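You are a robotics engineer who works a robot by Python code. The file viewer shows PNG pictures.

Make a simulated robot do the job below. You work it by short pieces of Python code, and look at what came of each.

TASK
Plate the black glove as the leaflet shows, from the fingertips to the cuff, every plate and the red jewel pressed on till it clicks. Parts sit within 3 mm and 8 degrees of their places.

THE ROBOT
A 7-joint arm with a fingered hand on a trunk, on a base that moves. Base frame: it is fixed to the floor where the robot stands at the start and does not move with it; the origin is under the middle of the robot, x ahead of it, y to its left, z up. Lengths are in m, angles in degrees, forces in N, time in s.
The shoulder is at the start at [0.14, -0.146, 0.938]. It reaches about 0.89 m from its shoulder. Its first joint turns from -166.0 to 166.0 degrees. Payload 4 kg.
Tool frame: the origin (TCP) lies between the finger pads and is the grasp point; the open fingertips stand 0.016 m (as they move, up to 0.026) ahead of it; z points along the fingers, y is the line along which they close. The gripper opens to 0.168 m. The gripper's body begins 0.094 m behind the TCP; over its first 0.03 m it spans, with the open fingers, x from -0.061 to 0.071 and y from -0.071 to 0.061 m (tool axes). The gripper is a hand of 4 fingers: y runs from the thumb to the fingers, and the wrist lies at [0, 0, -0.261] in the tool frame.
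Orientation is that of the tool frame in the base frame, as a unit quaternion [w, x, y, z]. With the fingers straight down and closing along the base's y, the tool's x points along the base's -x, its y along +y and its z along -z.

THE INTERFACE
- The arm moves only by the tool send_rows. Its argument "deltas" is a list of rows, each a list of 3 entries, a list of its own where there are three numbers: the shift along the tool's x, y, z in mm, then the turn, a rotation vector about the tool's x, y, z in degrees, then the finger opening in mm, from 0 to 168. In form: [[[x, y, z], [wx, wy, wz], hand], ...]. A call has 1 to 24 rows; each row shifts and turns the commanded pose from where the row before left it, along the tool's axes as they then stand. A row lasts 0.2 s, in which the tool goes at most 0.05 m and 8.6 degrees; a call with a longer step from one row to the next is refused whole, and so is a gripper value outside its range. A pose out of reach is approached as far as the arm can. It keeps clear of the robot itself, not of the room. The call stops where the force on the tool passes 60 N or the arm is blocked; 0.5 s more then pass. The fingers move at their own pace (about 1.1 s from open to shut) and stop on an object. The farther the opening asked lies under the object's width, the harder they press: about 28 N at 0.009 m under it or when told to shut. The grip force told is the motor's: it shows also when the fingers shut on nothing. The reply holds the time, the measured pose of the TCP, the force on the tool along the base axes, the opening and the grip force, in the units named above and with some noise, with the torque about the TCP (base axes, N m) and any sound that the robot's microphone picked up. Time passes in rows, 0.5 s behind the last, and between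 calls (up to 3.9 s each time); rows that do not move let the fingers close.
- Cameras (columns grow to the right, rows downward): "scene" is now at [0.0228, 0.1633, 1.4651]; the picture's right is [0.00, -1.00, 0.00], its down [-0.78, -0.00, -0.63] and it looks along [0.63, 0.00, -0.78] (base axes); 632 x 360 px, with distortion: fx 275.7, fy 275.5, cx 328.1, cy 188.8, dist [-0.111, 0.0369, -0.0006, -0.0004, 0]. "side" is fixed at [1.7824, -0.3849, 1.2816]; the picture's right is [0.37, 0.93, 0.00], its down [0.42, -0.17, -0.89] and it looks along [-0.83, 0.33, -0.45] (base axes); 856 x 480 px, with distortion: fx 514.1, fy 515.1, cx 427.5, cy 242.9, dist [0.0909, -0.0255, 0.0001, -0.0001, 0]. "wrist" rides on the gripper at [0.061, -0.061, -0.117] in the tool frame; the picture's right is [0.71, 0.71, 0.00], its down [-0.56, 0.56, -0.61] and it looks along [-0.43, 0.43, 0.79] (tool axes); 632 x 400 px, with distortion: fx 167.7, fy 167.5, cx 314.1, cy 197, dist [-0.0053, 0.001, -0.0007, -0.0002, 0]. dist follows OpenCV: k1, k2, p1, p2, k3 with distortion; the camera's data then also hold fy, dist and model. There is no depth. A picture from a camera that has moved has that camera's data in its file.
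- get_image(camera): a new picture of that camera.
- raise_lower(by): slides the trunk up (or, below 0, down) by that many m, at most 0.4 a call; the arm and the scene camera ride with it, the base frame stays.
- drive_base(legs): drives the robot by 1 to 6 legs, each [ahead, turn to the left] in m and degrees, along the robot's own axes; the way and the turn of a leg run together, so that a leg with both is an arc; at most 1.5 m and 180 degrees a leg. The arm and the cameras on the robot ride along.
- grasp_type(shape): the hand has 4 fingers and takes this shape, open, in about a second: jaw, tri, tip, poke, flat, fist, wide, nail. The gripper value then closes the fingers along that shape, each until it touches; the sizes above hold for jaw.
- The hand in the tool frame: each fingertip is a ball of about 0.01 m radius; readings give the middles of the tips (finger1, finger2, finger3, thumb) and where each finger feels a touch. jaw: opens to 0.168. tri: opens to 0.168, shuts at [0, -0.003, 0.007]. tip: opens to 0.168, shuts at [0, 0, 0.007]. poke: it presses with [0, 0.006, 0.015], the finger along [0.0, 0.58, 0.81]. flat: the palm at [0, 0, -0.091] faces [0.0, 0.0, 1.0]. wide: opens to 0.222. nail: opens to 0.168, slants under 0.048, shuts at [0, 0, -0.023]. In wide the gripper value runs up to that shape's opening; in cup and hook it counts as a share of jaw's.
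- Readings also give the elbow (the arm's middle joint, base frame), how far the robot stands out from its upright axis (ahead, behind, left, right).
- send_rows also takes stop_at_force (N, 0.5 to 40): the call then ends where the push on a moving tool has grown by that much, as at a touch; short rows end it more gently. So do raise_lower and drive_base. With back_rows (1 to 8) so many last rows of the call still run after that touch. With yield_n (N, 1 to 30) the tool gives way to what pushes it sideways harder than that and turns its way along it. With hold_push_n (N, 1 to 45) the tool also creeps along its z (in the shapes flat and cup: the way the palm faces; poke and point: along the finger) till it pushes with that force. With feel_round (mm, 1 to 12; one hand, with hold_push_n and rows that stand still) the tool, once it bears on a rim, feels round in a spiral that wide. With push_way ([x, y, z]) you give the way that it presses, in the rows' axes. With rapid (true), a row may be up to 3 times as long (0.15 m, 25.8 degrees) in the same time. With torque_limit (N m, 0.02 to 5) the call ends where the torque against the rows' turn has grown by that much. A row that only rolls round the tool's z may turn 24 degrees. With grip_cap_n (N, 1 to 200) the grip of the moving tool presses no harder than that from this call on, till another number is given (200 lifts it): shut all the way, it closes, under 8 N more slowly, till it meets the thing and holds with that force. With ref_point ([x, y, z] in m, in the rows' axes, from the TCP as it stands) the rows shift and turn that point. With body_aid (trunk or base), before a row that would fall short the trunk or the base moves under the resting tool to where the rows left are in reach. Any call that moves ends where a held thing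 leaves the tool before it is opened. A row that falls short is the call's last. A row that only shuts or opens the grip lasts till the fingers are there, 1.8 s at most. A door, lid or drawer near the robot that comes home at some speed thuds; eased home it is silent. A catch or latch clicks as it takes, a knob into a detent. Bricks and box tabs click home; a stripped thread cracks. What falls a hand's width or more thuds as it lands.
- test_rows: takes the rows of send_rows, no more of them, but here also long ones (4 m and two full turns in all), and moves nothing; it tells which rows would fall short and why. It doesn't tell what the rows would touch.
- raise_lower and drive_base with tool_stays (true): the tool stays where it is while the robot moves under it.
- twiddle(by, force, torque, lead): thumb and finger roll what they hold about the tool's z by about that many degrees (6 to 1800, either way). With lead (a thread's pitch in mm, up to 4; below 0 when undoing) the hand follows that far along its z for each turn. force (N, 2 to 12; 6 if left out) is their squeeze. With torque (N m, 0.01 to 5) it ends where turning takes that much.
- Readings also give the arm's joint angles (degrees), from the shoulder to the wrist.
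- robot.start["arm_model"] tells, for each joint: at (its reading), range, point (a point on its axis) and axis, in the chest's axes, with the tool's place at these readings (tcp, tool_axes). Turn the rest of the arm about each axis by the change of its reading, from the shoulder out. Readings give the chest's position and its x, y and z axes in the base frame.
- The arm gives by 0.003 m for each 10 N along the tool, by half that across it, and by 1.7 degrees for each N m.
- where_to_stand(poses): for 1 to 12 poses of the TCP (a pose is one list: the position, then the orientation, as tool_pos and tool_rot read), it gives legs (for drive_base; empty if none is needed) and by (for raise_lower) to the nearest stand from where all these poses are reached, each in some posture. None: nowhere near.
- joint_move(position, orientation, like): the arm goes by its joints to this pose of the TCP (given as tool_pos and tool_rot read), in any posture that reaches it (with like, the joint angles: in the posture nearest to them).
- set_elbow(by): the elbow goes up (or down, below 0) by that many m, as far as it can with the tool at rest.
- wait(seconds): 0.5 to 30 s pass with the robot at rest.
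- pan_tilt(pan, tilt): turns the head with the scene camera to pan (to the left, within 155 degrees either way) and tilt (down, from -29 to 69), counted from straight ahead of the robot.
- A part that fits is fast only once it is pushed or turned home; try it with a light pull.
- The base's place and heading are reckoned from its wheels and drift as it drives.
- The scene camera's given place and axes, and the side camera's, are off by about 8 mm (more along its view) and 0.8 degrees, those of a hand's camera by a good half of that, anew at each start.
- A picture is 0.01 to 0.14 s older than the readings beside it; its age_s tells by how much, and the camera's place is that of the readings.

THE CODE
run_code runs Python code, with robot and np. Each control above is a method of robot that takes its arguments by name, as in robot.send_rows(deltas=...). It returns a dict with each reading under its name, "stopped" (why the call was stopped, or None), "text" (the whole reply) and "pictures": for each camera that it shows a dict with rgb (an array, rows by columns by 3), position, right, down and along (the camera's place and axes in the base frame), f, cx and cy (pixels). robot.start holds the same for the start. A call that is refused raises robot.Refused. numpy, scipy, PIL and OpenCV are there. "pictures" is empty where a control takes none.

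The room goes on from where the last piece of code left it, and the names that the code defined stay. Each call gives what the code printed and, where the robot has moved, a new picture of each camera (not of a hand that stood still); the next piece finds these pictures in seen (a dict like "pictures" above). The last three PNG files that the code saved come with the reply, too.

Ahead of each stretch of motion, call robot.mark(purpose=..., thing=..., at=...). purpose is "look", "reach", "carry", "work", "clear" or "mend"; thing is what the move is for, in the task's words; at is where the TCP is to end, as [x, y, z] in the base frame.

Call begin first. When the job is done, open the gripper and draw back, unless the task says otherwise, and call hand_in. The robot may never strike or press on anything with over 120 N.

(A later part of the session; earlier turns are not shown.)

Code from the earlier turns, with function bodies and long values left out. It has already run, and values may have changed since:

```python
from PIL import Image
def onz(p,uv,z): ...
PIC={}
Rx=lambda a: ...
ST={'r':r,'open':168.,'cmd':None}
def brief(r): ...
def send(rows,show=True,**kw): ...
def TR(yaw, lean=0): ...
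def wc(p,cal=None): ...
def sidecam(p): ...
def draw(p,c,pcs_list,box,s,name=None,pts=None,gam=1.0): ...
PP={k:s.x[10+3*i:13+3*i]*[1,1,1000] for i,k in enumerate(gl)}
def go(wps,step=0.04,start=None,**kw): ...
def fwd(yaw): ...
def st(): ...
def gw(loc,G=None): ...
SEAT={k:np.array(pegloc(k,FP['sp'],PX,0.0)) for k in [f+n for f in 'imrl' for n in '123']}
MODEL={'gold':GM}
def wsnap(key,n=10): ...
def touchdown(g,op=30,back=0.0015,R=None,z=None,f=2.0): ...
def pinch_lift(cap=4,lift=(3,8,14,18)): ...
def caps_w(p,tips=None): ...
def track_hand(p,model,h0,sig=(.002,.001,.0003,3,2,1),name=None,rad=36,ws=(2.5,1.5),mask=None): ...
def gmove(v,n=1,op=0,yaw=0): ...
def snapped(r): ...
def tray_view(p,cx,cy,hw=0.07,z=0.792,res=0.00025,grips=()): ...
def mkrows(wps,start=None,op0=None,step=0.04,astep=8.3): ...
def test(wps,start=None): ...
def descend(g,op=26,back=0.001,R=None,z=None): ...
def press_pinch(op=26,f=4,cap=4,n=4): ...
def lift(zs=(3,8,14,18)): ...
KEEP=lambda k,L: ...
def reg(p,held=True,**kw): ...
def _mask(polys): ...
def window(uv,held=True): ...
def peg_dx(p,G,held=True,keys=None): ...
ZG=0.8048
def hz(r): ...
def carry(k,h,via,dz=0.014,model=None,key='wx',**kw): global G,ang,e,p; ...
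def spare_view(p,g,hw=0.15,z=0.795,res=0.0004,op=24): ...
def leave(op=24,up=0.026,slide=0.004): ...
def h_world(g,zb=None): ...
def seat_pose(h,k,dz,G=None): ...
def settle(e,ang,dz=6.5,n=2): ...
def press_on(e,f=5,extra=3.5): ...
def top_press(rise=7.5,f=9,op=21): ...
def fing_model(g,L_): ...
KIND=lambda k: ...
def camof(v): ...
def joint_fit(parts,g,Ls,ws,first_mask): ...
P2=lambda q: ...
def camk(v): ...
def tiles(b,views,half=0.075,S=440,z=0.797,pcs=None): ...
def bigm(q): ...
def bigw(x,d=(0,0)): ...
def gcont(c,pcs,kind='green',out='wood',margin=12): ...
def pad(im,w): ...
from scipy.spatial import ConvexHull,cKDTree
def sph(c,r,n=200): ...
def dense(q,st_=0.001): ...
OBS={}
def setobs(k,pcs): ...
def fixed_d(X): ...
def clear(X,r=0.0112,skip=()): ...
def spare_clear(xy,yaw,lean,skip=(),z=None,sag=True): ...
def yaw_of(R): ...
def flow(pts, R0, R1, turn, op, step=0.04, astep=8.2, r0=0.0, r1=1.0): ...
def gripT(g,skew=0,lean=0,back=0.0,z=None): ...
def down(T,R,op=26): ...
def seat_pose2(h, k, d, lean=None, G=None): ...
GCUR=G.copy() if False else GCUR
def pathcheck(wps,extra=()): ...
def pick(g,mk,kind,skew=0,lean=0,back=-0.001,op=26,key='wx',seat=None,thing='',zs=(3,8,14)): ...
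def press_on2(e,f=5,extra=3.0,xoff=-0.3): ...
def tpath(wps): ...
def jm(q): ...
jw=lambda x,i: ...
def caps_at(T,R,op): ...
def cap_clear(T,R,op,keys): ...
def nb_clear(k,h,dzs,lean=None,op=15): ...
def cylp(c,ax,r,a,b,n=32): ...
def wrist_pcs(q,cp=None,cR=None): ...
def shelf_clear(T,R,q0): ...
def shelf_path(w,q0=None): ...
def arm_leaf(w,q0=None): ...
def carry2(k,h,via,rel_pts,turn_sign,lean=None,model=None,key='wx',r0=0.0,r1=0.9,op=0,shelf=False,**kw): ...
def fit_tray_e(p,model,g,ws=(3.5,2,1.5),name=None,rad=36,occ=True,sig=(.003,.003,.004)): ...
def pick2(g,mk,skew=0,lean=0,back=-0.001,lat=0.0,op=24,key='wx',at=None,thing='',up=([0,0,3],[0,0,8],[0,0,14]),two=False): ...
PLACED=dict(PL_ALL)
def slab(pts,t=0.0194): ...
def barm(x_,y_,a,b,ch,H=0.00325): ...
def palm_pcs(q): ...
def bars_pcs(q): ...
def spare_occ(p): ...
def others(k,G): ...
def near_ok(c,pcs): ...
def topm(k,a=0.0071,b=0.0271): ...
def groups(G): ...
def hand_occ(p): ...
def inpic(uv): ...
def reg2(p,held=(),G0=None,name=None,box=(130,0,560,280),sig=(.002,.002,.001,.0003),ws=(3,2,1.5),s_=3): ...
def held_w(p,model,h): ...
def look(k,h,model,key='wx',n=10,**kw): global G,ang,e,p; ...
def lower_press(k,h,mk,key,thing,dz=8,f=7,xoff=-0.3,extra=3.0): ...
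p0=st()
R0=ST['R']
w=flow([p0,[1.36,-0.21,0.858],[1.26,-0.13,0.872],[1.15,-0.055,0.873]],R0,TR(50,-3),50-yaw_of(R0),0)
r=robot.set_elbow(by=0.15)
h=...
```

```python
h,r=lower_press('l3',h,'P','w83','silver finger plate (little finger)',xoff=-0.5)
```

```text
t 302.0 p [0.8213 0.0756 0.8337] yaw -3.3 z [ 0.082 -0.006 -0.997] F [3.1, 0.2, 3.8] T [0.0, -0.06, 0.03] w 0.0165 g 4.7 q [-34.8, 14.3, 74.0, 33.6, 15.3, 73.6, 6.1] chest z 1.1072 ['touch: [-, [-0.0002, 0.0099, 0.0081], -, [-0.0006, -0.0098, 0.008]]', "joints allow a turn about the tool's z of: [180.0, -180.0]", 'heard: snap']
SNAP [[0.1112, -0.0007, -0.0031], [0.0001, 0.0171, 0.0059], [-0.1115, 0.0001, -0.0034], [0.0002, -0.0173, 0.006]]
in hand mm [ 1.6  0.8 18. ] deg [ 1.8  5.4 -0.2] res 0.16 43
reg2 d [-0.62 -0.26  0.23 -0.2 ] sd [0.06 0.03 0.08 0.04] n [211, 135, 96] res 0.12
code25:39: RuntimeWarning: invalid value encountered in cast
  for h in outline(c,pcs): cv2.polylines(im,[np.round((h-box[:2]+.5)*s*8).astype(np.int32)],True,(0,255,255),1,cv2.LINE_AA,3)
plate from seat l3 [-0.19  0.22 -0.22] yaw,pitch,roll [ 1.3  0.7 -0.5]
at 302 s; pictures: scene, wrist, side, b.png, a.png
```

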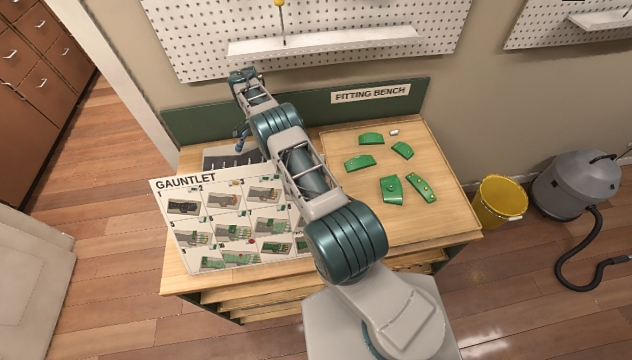

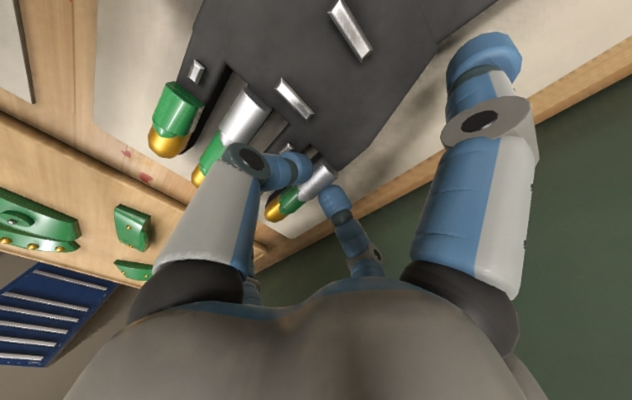

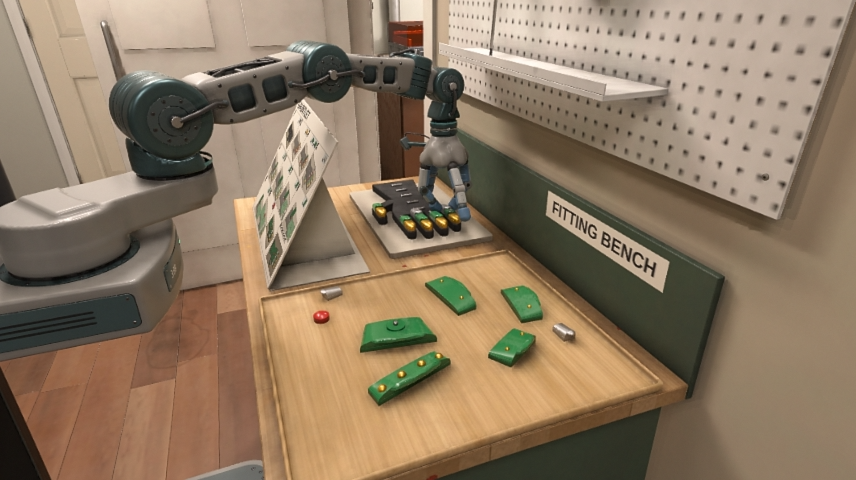

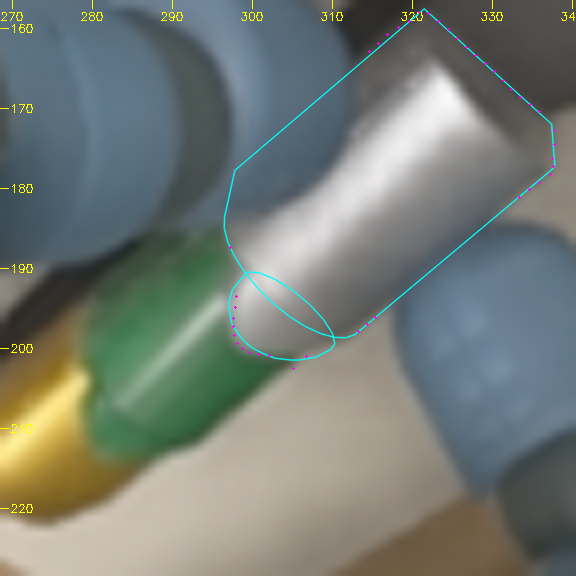

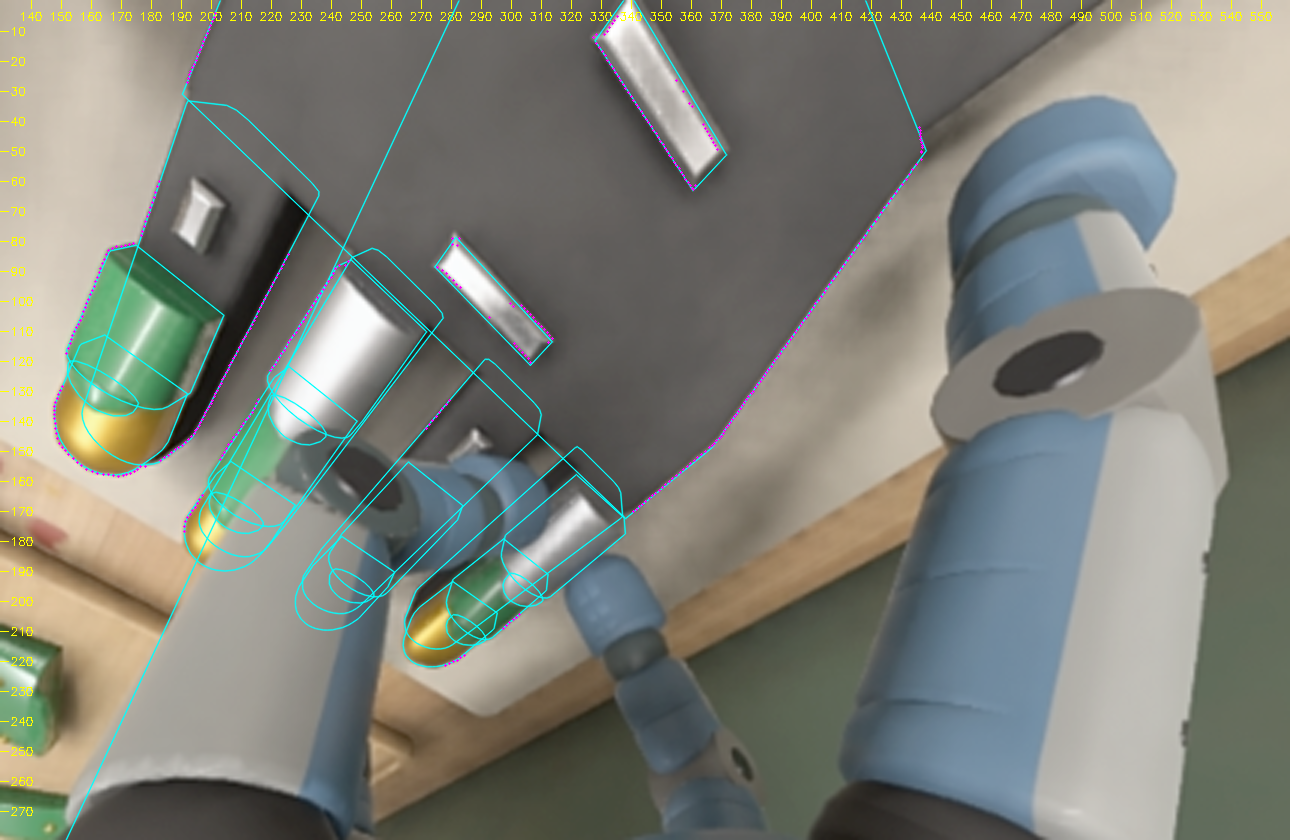

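```python
PLACED['l3']='P'
g=PP['s_far'];T,R1=gripT(g,-14.5,0.7)
lv=leave(24,0.019);p0,R0=lv[-1][:2]
w=flow([p0,p0+[0.003,-0.02,0.007],[0.90,0.015,0.869],[1.08,0.0,0.862],[1.24,0.03,0.842],T+[0,0,0.022]],R0,R1,g[2]-14.5-yaw_of(R0),25,r0=0.1,r1=0.8)
if pathcheck(w)>3 and shelf_path(w)>1 and arm_leaf(w)>20:
    robot.mark(purpose='clear',thing='silver finger plate (little finger)',at=p0.tolist());go(lv)
    robot.mark(purpose='reach',thing='silver finger plate at the back',at=T.tolist());go(w)
    p=wsnap('w84');g2=fit_tray_e(p,MODEL['P'],g,name='a.png');print(spare_clear(g2,g2[2]-14.5,0.7,('s_far',)))
```

```text
path 16 {'leaflet': (92.9, 6, 11), 'wall': (33.2, 15, 9), 'shelf': (6.3, 0, 13), 'tray': (15.9, 15, 3)}
shelf (conservative by 4 mm) [2.5, 10.9, 21.5, 29.7, 32.6, 32.8, 32.2, 31.0, 29.0, 24.9, 20.0, 16.1, 14.8, 16.9, 21.6, 14.8] [  0.  24.  75.  33.  -2.  72. -12.] 0.0
arm-leaflet [75, 88, 98, 103, 105, 107, 107, 111, 119, 128, 123, 119, 118, 119, 122, 130] [  0.  24.  75.  33.  -2.  72. -12.] 0.0
t 303.4 p [0.8221 0.0736 0.851 ] yaw -3.7 z [ 0.08  -0.007 -0.997] F [0.2, 0.1, -0.2] T [-0.02, 0.06, 0.04] w 0.0251 g 0.2 q [-34.3, 13.6, 71.9, 34.2, 16.8, 75.1, 5.2] chest z 1.1071 ["joints allow a turn about the tool's z of: [180.0, -180.0]"]
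  cam-pose [0.8226 0.0737 0.8503] err mm [ 1.  -0.1 -2.8] deg [ 0.04  0.1  -0.31] rows 4
t 307.3 p [1.2856 0.0658 0.8288] yaw -13.7 z [-0.004 -0.002 -1.   ] F [0.0, 0.2, 0.1] T [-0.03, -0.05, 0.01] w 0.0269 g 0.1 q [-0.6, 24.7, 76.3, 29.8, -1.0, 74.2, -12.4] chest z 1.1088 ["joints allow a turn about the tool's z of: [180.0, -160.0]"]
  cam-pose [1.2862 0.066  0.8292] err mm [-2.3  2.6  2.4] deg [-0.29 -0.31  0.22] rows 16
fit [1.2886 0.0638 0.3718] res 0.07 39
[(np.float64(6.6), 'floor'), (4.2, 'c2')]
at 307 s; pictures: scene, wrist, side, a.png
```

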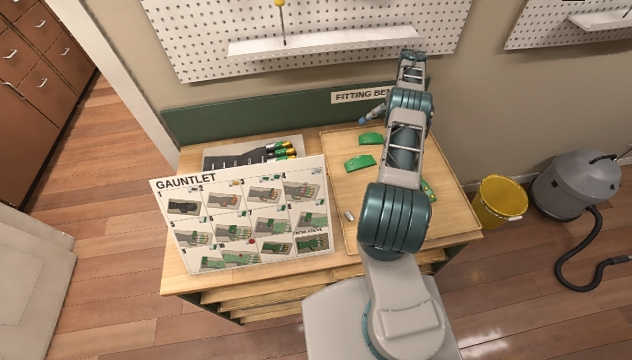

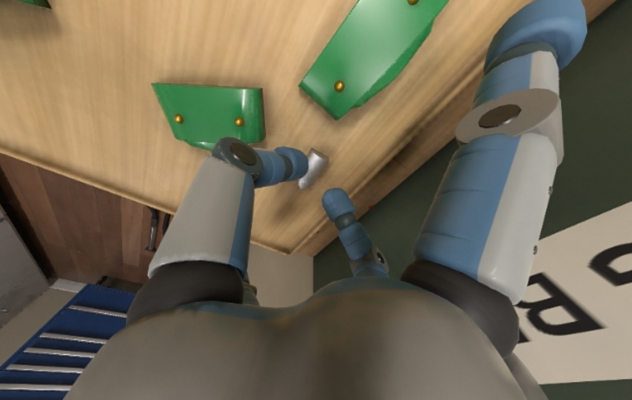

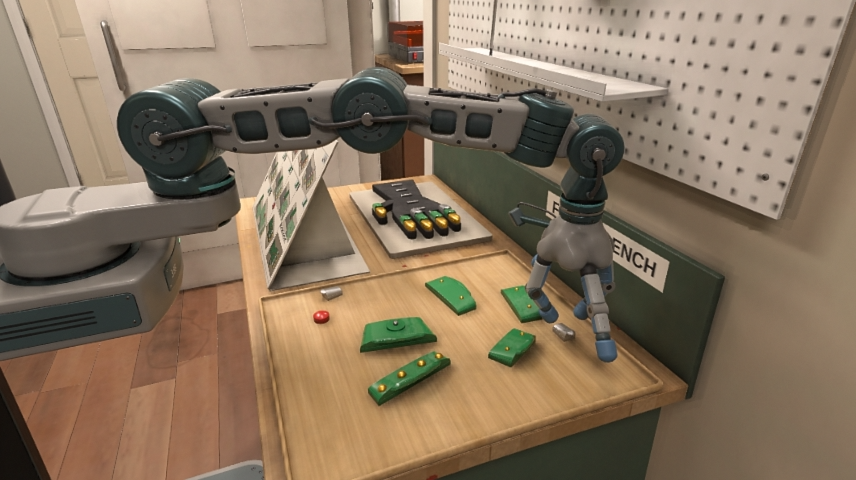

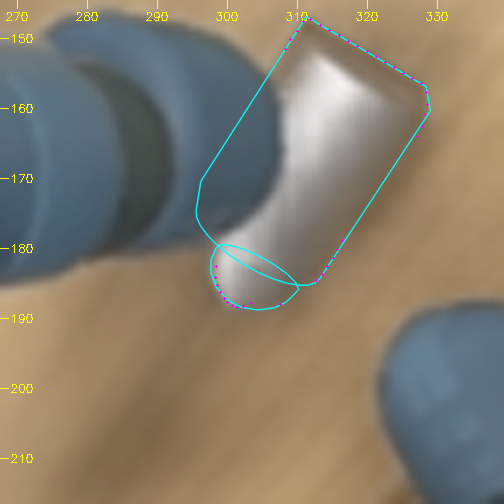

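```python
g=g2
h=pick2(g,'P',skew=-14.3,lean=0.7,back=-0.002,op=25,key='w85',at=gw(SEAT['i3'],GCUR)+[0,0,0.018],thing='silver finger plate',up=([0,0,3],[0,0,8],[0,-3,12]))
```

```text
t 308.6 p [1.2891 0.0633 0.806 ] yaw -14.2 z [-0.011  0.007 -1.   ] F [-0.5, -0.2, -0.3] T [0.01, 0.0, -0.02] w 0.0269 g 0.0 q [-0.4, 25.4, 78.4, 30.5, -2.6, 71.0, -11.3] chest z 1.1088 ["joints allow a turn about the tool's z of: [180.0, -160.0]"]
  cam-pose [1.2884 0.0633 0.805 ] err mm [-2.3 -0.5 -1.8] deg [ 0.2   0.1  -0.22] rows 4
t 310.5 p [1.2891 0.0638 0.804 ] yaw -14.2 z [-0.013  0.008 -1.   ] F [0.1, 0.6, 4.2] T [-0.05, 0.01, -0.02] w 0.0152 g 3.4 q [-0.2, 25.0, 78.8, 30.3, -2.5, 70.7, -11.3] chest z 1.1088 ['mean force: [-0.27, -0.59, 3.66]', 'touch: [-, [-0.0036, 0.0127, 0.0123], -, [-0.0012, -0.0127, 0.0114]]', "joints allow a turn about the tool's z of: [180.0, -160.0]"]
  tips [[0.1158, 0.0003, -0.0061], [-0.0005, 0.0165, 0.0067], [-0.1159, -0.0003, -0.0049], [-0.0001, -0.0181, 0.0064]]
[ 0.0007  0.001   0.0184 14.571  -0.6286 -0.5519]
t 311.6 p [1.2884 0.0616 0.8238] yaw -14.1 z [-0.011  0.007 -1.   ] F [-0.1, 0.3, -0.7] T [-0.01, 0.0, -0.03] w 0.0151 g 4.5 q [-2.2, 27.6, 75.3, 32.8, -2.8, 71.7, -11.7] chest z 1.1088 ['touch: [-, [-0.002, 0.0101, 0.0093], -, [0.0006, -0.0104, 0.0089]]', "joints allow a turn about the tool's z of: [180.0, -160.0]"]
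  tips [[0.1096, -0.0004, -0.0007], [-0.0005, 0.0165, 0.0067], [-0.1098, -0.0003, -0.001], [-0.0001, -0.0181, 0.0064]]
in hand mm [ 0.6  0.2 18.4] deg [11.8 -0.8 -0.5] res 0.15 32
at 312 s; pictures: scene, wrist, side, b.png
```

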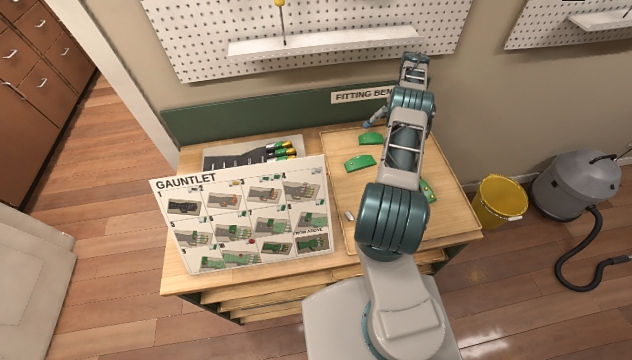

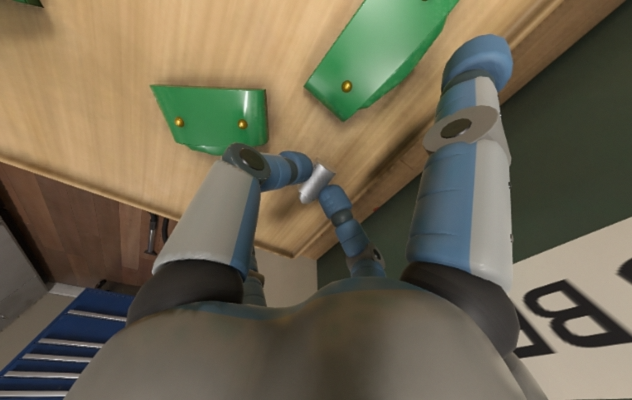

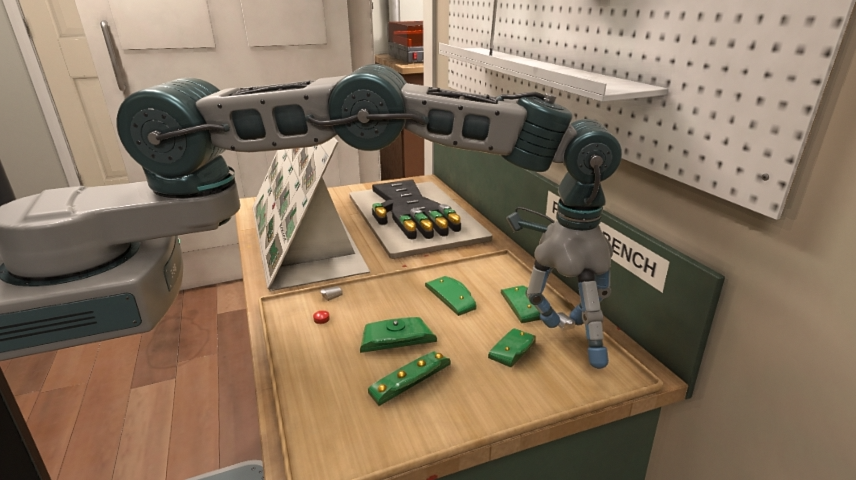

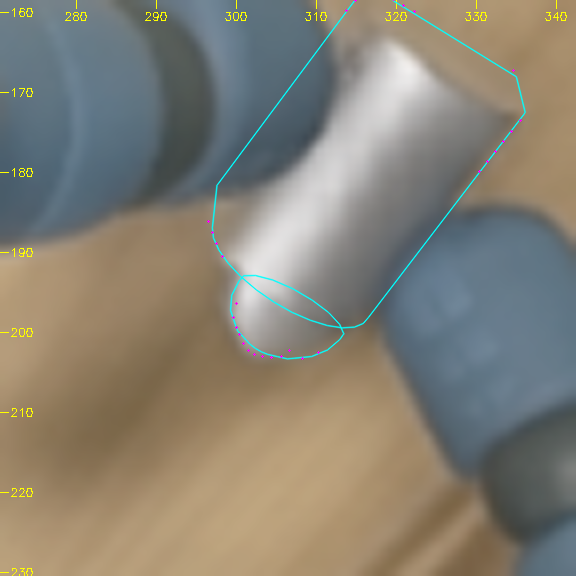

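```python
OBS.pop('s_far');robot.mark(purpose='carry',thing='silver finger plate',at=(gw(SEAT['r3'],GCUR)+[0,0,0.018]).tolist())
h=carry2('r3',h,[[1.26,0.03,0.846],[1.12,0.0,0.866],[0.93,0.018,0.868]],[[14,-2,28],[-2,0,22],[-2,0,15]],0,lean=0.7,model=MODEL['P'],key='w86',r0=0.0,r1=0.55,shelf=True)
```

```text
path 16 {'leaflet': (104.0, 7, 11), 'wall': (53.1, 0, 9), 'shelf': (17.6, 13, 13), 'tray': (19.9, 0, 3)}
arm-leaflet [121, 121, 121, 123, 127, 131, 122, 112, 107, 105, 104, 101, 96, 91, 83, 79] [-49.  37.  61.  54.  -2.  64.  26.] 0.0
shelf (conservative by 4 mm) [18.9, 11.3, 10.6, 14.8, 20.6, 25.2, 27.4, 28.2, 28.4, 28.3, 26.8, 20.8, 15.4, 11.6, 13.2, 18.2] [-49.  37.  61.  54.  -2.  64.  25.] 0.0
t 315.3 p [0.8191 0.0396 0.8502] yaw -14.5 z [-0.016  0.    -1.   ] F [-0.8, -0.3, -0.5] T [0.05, 0.05, -0.01] w 0.015 g 4.2 q [-49.6, 37.2, 61.5, 54.1, -2.1, 64.2, 25.6] chest z 1.1089 ['touch: [-, [-0.0022, 0.0102, 0.0074], -, [0.0009, -0.0099, 0.0096]]', "joints allow a turn about the tool's z of: [140.0, -200.0]"]
  cam-pose [0.8196 0.039  0.8506] err mm [ 0.4 -0.7  1.1] deg [-0.07  0.25  0.07] rows 16
in hand mm [ 0.7  0.3 18.3] deg [10.5 -1.2 -0.5] res 0.22 43
reg2 d [-0.47 -0.36  0.61  0.02] sd [0.06 0.04 0.07 0.04] n [210, 229, 117] res 0.2
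plate from seat r3 [-1.2  -0.13 15.65] yaw,pitch,roll [-1.3 -0.2 -0.6]
at 315 s; pictures: scene, wrist, side, b.png, a.png
```

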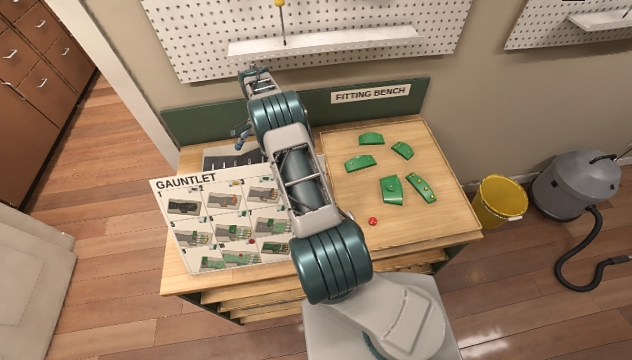

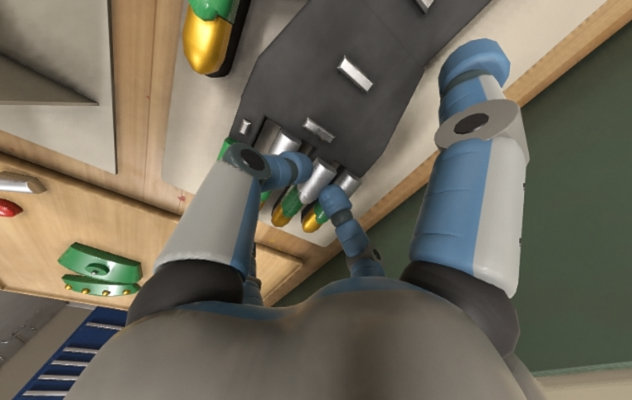

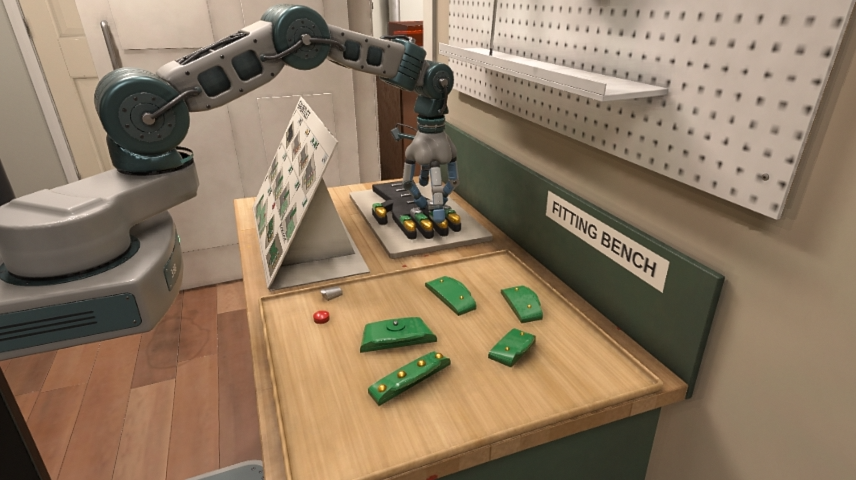

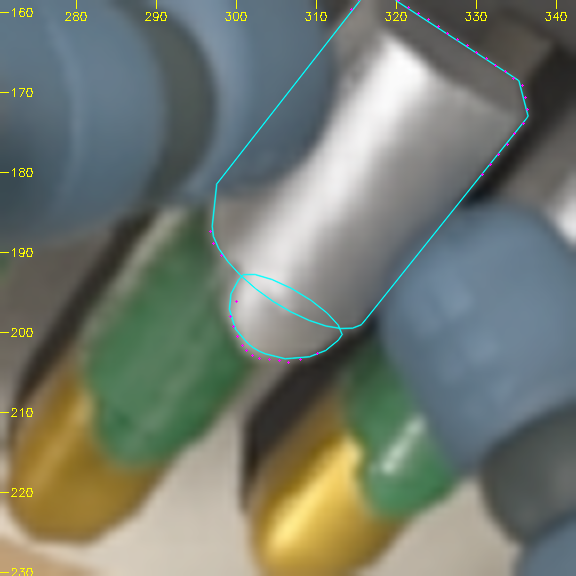

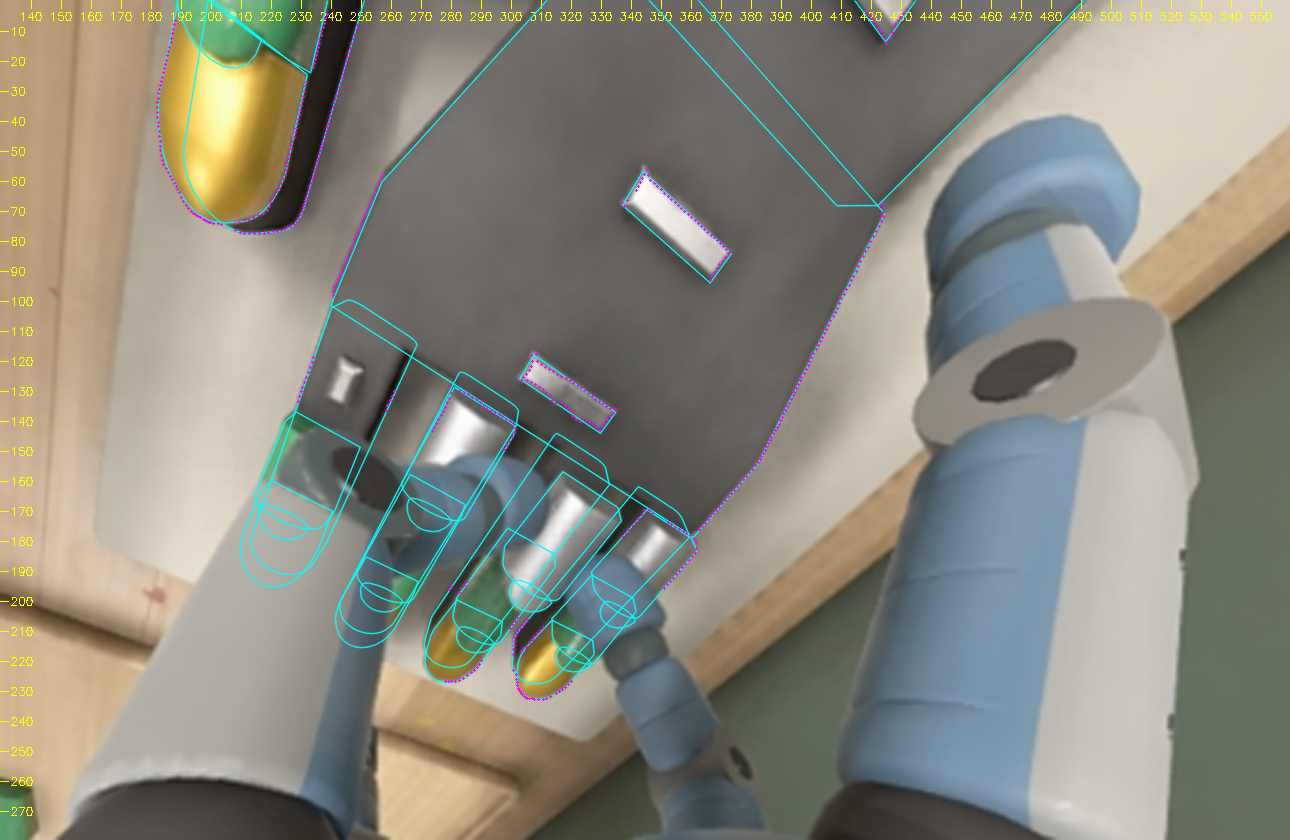

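```python
h,r=lower_press('r3',h,'P','w87','silver finger plate (ring finger)',dz=9.5,f=9,extra=2.5)
```

```text
t 316.1 p [0.8193 0.0386 0.8444] yaw -13.7 z [-0.016 -0.    -1.   ] F [0.6, -0.3, -0.3] T [0.01, 0.01, 0.01] w 0.0152 g 3.9 q [-49.7, 37.3, 61.8, 54.5, -2.1, 63.4, 24.7] chest z 1.1089 ['touch: [-, [-0.0019, 0.0099, 0.0084], -, [0.0017, -0.0103, 0.0086]]', "joints allow a turn about the tool's z of: [150.0, -200.0]"]
in hand mm [ 0.7  0.1 18.2] deg [10.  -1.5 -0.4] res 0.16 45
reg2 d [-0.08  0.84  0.48  0.15] sd [0.06 0.04 0.07 0.05] n [210, 122, 117] res 0.21
plate from seat r3 [-1.49 -1.55 10.71] yaw,pitch,roll [-1.  -0.6 -0.4]
t 319.1 p [0.8214 0.0408 0.8365] yaw -13.8 z [-0.014 -0.    -1.   ] F [-0.7, -0.4, -0.2] T [0.0, -0.01, 0.03] w 0.0141 g 4.1 q [-49.1, 36.7, 62.7, 54.4, -2.0, 62.6, 24.6] chest z 1.1088 ['touch: [-, [-0.0016, 0.0137, 0.0091], -, [0.0001, -0.0149, 0.0101]]', "joints allow a turn about the tool's z of: [150.0, -200.0]", "stopped in row 12: the force on the tool changed by as much as was asked; the commanded pose now lies on the row's line, as far along as the tool got"]
NO SNAP [[0.1079, 0.0, 0.0004], [0.0007, 0.0155, 0.0069], [-0.1055, 0.0, -0.0001], [0.0003, -0.0181, 0.0072]]
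in hand mm [ 0.8 -0.3 18.2] deg [ 9.2 -1.5 -0.3] res 0.23 41
reg2 d [ 0.44  0.72 -0.39  0.04] sd [0.05 0.04 0.07 0.05] n [215, 119, 131] res 0.19
plate from seat r3 [-0.12 -0.13  3.14] yaw,pitch,roll [-1.8 -0.5 -0.3]
at 319 s; pictures: scene, wrist, side, b.png, a.png
```

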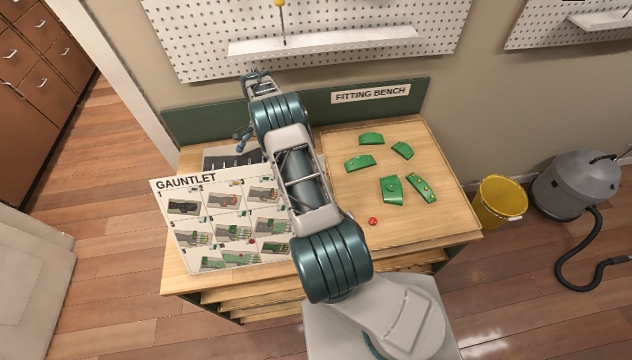

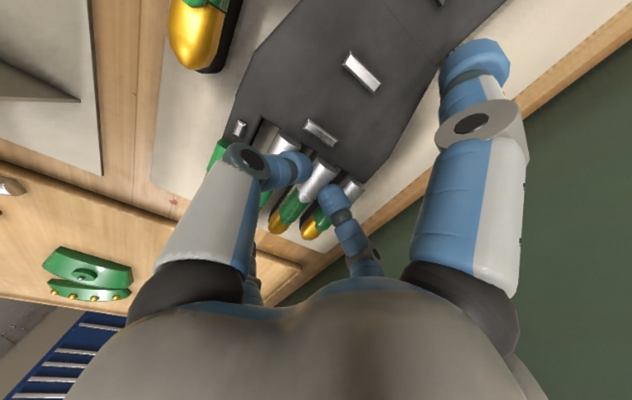

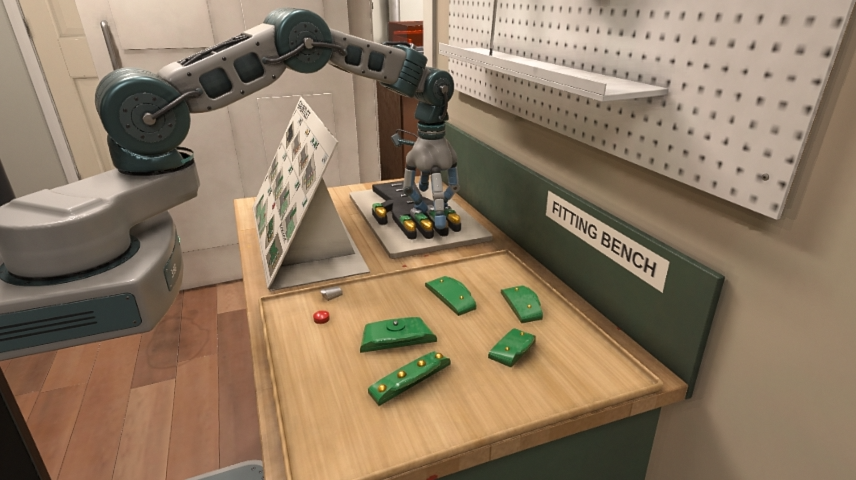

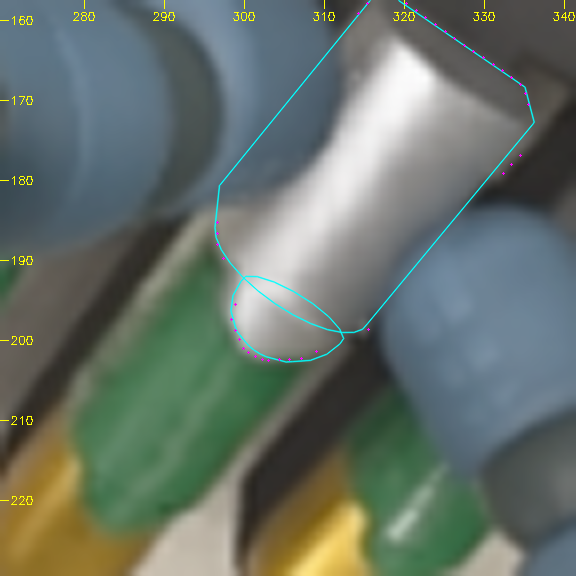

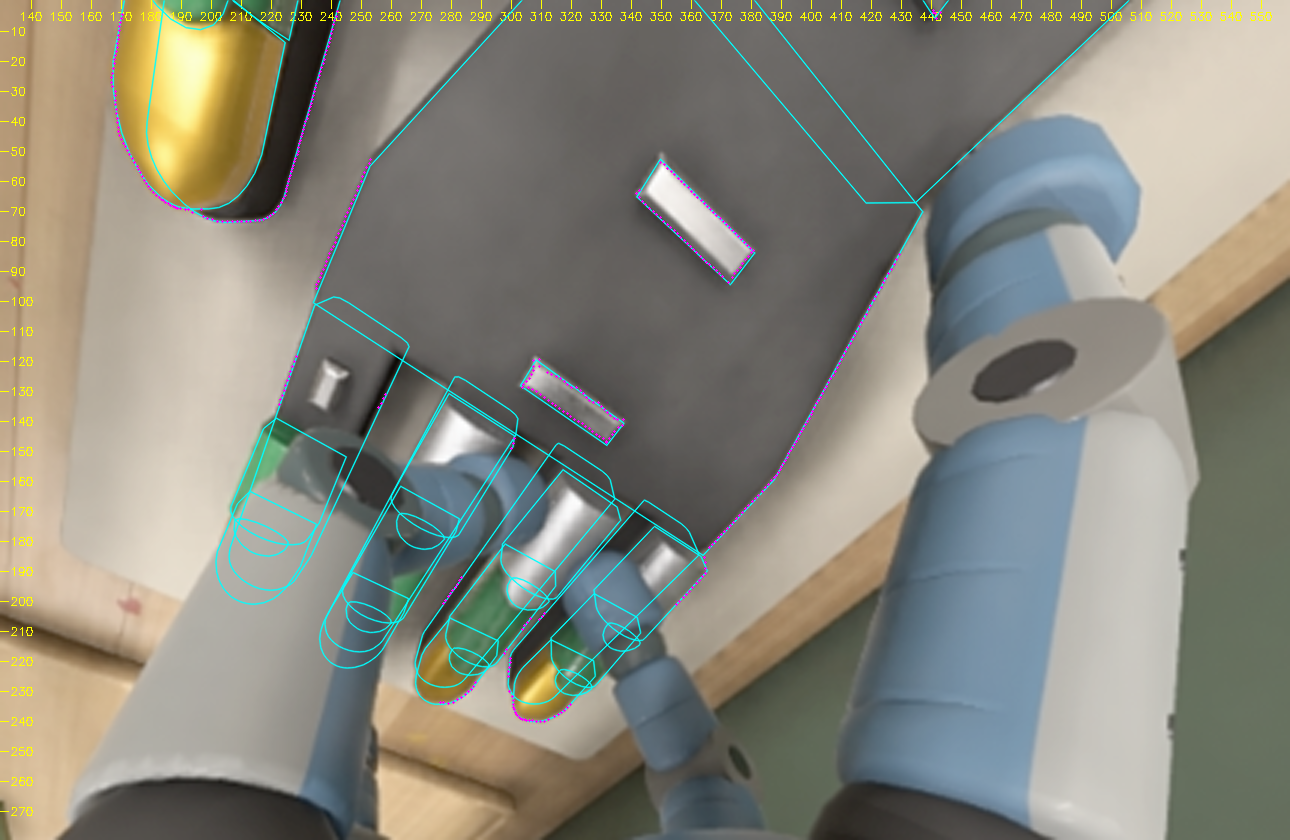

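```python
st();r=send(gmove([0,0,2.0],1,19)+gmove([0,0,5.5],2,19,yaw=9)+[[[0,0,0],[0,0,0],0]],grip_cap_n=4);print(r['fingertips'],snapped(r))
if not snapped(r):
    st();r=send(gmove([0,0,-10],10),stop_at_force=9);print('SNAP' if snapped(r) else 'NO SNAP',r['fingertips'])
p=wsnap('w88');G=reg2(p,[gw(q+SEAT['r3'],GCUR) for q in MODEL['P']],name='a.png')
```

```text
t 321.2 p [0.8217 0.041  0.8467] yaw -4.6 z [-0.014  0.003 -1.   ] F [0.0, 0.4, 0.6] T [0.03, 0.01, 0.01] w 0.0 g 4.2 q [-48.5, 36.1, 61.2, 55.5, -2.0, 63.1, 15.9] chest z 1.1089 ['touch: [-, [-0.0042, 0.0094, 0.0176], -, [-0.0049, -0.008, 0.0171]]', "joints allow a turn about the tool's z of: [150.0, -190.0]"]
[[0.1208, 0.0001, -0.0095], [0.0003, 0.0103, 0.0063], [-0.1208, -0.0003, -0.0104], [0.0002, -0.0091, 0.0066]] False
t 323.2 p [0.8215 0.04   0.8466] yaw -4.6 z [-0.014  0.001 -1.   ] F [-0.9, -2.1, 1.7] T [-0.03, -0.05, -0.02] w 0.0 g 3.8 q [-48.1, 35.6, 61.3, 55.1, -2.1, 63.4, 15.9] chest z 1.1089 ['touch: [-, -, -, [-0.0032, -0.006, 0.0142]]', "joints allow a turn about the tool's z of: [150.0, -190.0]", 'heard: snap', "stopped in row 8: the force on the tool changed by as much as was asked; the commanded pose now lies on the row's line, as far along as the tool got"]
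SNAP [[0.1071, -0.0003, 0.0006], [0.0001, 0.0081, 0.0057], [-0.1074, 0.0, 0.0], [0.0002, -0.0091, 0.0066]]
reg2 d [-0.32  0.84  0.08  0.1 ] sd [0.05 0.04 0.08 0.03] n [263, 140, 154] res 0.22
at 323 s; pictures: scene, wrist, side, a.png
```

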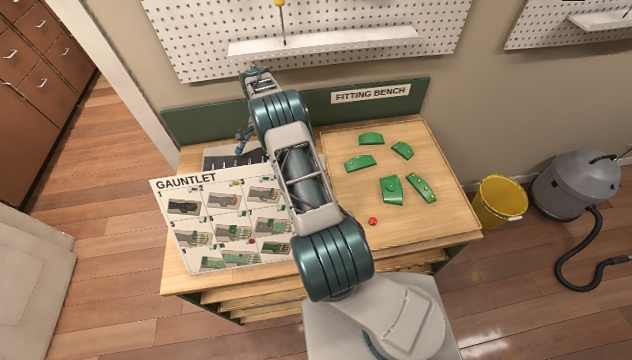

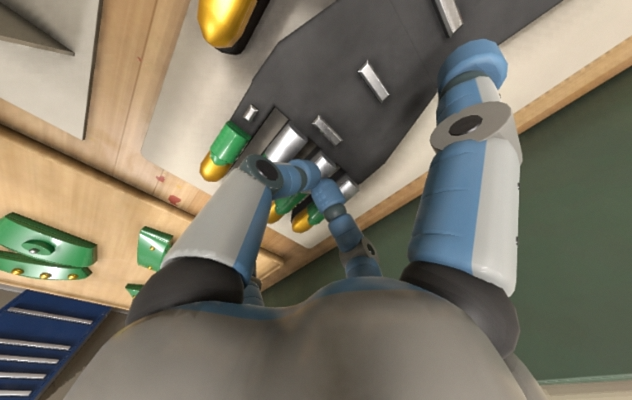

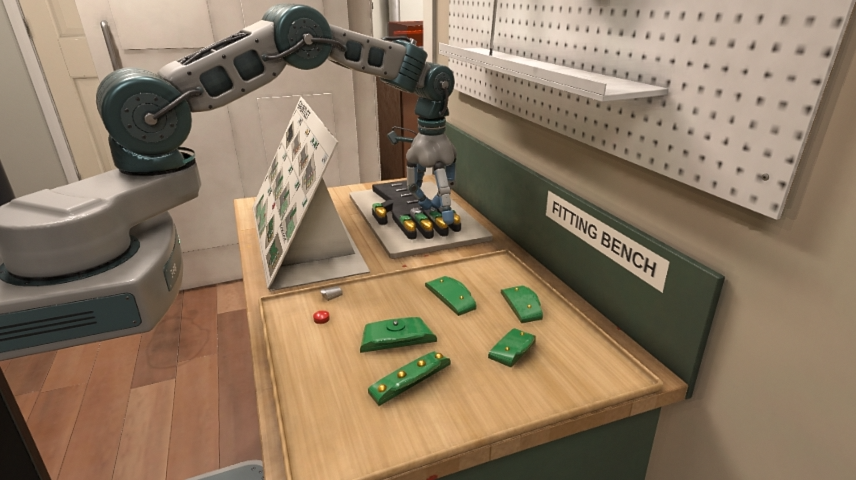

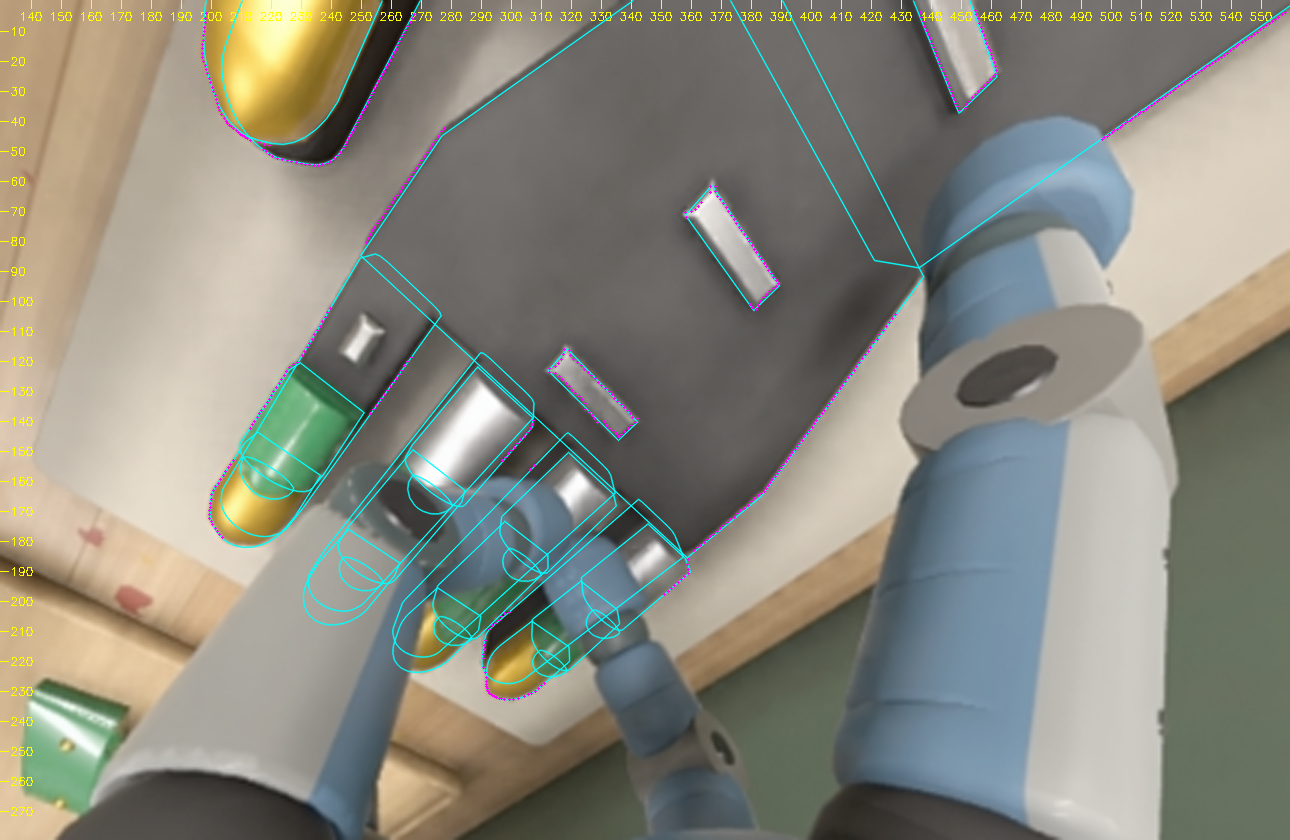

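```python
PLACED['r3']='P'
print(onz(wc(PIC['w86']),np.array([[98.,104],[116,173]]),0.783),onz(wc(PIC['w88']),np.array([[74.,55],[85,138]]),0.783))
cS=sidecam(PIC['s47']);print(onz(cS,np.array([[354.,252],[368,269],[268,287]]),0.783))
a=np.array([[x_,y_+(0.02 if x_<0.6 else 0)+d_,z_-d_*0.58] for x_ in(0.545,0.962) for y_,z_ in((-0.347,0.783),(-0.193,1.047)) for d_ in(0,0.007)])
b=np.array([[x_,y_+(0.015 if x_<0.7 else 0),z_] for x_ in(0.6,0.895) for y_,z_ in((-0.34,0.78),(-0.155,0.78),(-0.215,1.0))])
c_=np.array([[x_,y_+(0.02 if x_<0.6 else 0),z_] for x_ in(0.545,0.967) for y_ in(-0.345,-0.15) for z_ in(0.78,0.785)])
LT2=[dense(q,0.003) for q in (a,b,c_)];LT=(cKDTree(np.vstack([q[0] for q in LT2])),LT2[1][1])
Image.fromarray(np.hstack([draw(cS,cS,[[a,b,c_]],(240,80,380,300),4)])).save('a.png')
PP['s_l']=np.array([1.0262,-0.244,-74.4]);g=PP['s_l'];T,R1=gripT(g,0,0,z=ZG+0.0085)
p0=st();R0=ST['R'];lv=[(p0+[0,0,0.004],R0,14),(p0+[0.002,-0.004,0.014],R0,14)];p0=lv[-1][0]
w=flow([p0,[0.90,0.015,0.870],[1.03,-0.05,0.868],[1.065,-0.15,0.85],[1.05,-0.22,0.836],T+[0,0,0.016]],R0,R1,g[2]-yaw_of(R0),20,r0=0.15,r1=0.8)
pathcheck(w+[(T,R1,20)]);shelf_path(w);arm_leaf(w+[(T,R1,20)])
```

```text
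[[ 0.8813 -0.1609  0.783 ]
 [ 0.9626 -0.1537  0.783 ]] [[ 0.8815 -0.158   0.783 ]
 [ 0.9598 -0.1497  0.783 ]]
[[ 0.8757 -0.1584  0.783 ]
 [ 0.9572 -0.1537  0.783 ]
 [ 0.9468 -0.3419  0.783 ]]
path 15 {'leaflet': (4.2, 13, 10), 'wall': (85.6, 0, 9), 'shelf': (20.3, 0, 13), 'tray': (10.4, 14, 3)}
shelf (conservative by 4 mm) [14.6, 18.7, 27.9, 40.0, 49.3, 61.3, 78.0, 103.5, 137.8, 172.4, 204.8, 234.4, 256.4, 272.7] [-74.  98.  28. 123.   0.  30.  47.] 0.0
arm-leaflet [97, 103, 107, 108, 108, 106, 105, 101, 92, 80, 66, 57, 51, 43, 36] [-73.  98.  30. 123.   0.  27.  47.] 0.0
at 323 s; pictures: a.png
```

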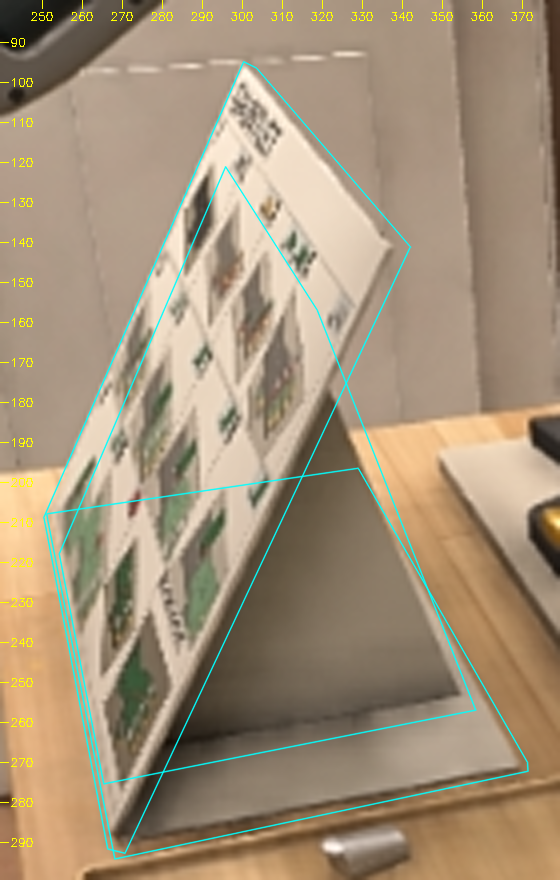

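```python
R1=TR(g[2])@Rx(3)
if R1[:,2]@fwd(g[2]+90)>0: R1=TR(g[2])@Rx(-3)
T=np.r_[g[:2],ZG+0.0085-0.0066]-R1@[0,0,0.0066];print(R1[:,2],T)
w=flow([p0,[0.90,0.015,0.870],[1.035,-0.05,0.868],[1.07,-0.15,0.85],[1.055,-0.22,0.837],T+[0,0,0.016]],R0,R1,g[2]-yaw_of(R0),20,r0=0.15,r1=0.8)
if pathcheck(w+[(T,R1,20)])>5 and arm_leaf(w+[(T,R1,20)])>20:
    robot.mark(purpose='clear',thing='silver finger plate (ring finger)',at=p0.tolist());go(lv)
    robot.mark(purpose='reach',thing='silver finger plate by the left rim',at=T.tolist());go(w)
    p=wsnap('w89');g2=fit_tray_e(p,MODEL['P'],g,name='a.png')
```

```text
[-0.0504 -0.0141 -0.9986] [ 1.0265 -0.2439  0.8133]
path 16 {'leaflet': (5.2, 14, 11), 'wall': (85.5, 0, 9), 'shelf': (20.2, 0, 13), 'tray': (10.3, 15, 3)}
arm-leaflet [97, 103, 106, 108, 109, 108, 109, 109, 105, 99, 90, 80, 71, 62, 50, 45] [-71.  98.  31. 122.  -2.  29.  45.] 0.0
t 324.1 p [0.8234 0.0376 0.8626] yaw -4.6 z [-0.016  0.003 -1.   ] F [0.7, 0.8, 0.2] T [-0.02, 0.0, -0.03] w 0.0125 g 0.0 q [-49.0, 36.8, 58.6, 57.1, -2.1, 64.0, 15.7] chest z 1.1089 ["joints allow a turn about the tool's z of: [150.0, -190.0]"]
  cam-pose [0.8236 0.0369 0.8618] err mm [-0.1  0.2  1.6] deg [ 0.17  0.02 -0.06] rows 2
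t 327.6 p [ 1.0255 -0.2456  0.829 ] yaw -74.5 z [-0.046 -0.015 -0.999] F [1.1, -0.8, 0.5] T [-0.01, 0.02, 0.03] w 0.0192 g 0.0 q [-70.0, 96.9, 27.9, 123.4, -2.2, 30.7, 45.5] chest z 1.1089 ["joints allow a turn about the tool's z of: [120.0, -220.0]"]
  cam-pose [ 1.0261 -0.2462  0.8295] err mm [-0.5 -2.3  0.2] deg [-0.07 -0.14 -0.01] rows 15
fit [  1.0271  -0.2449 -76.6866] res 0.13 36
at 328 s; pictures: scene, wrist, side, a.png
```

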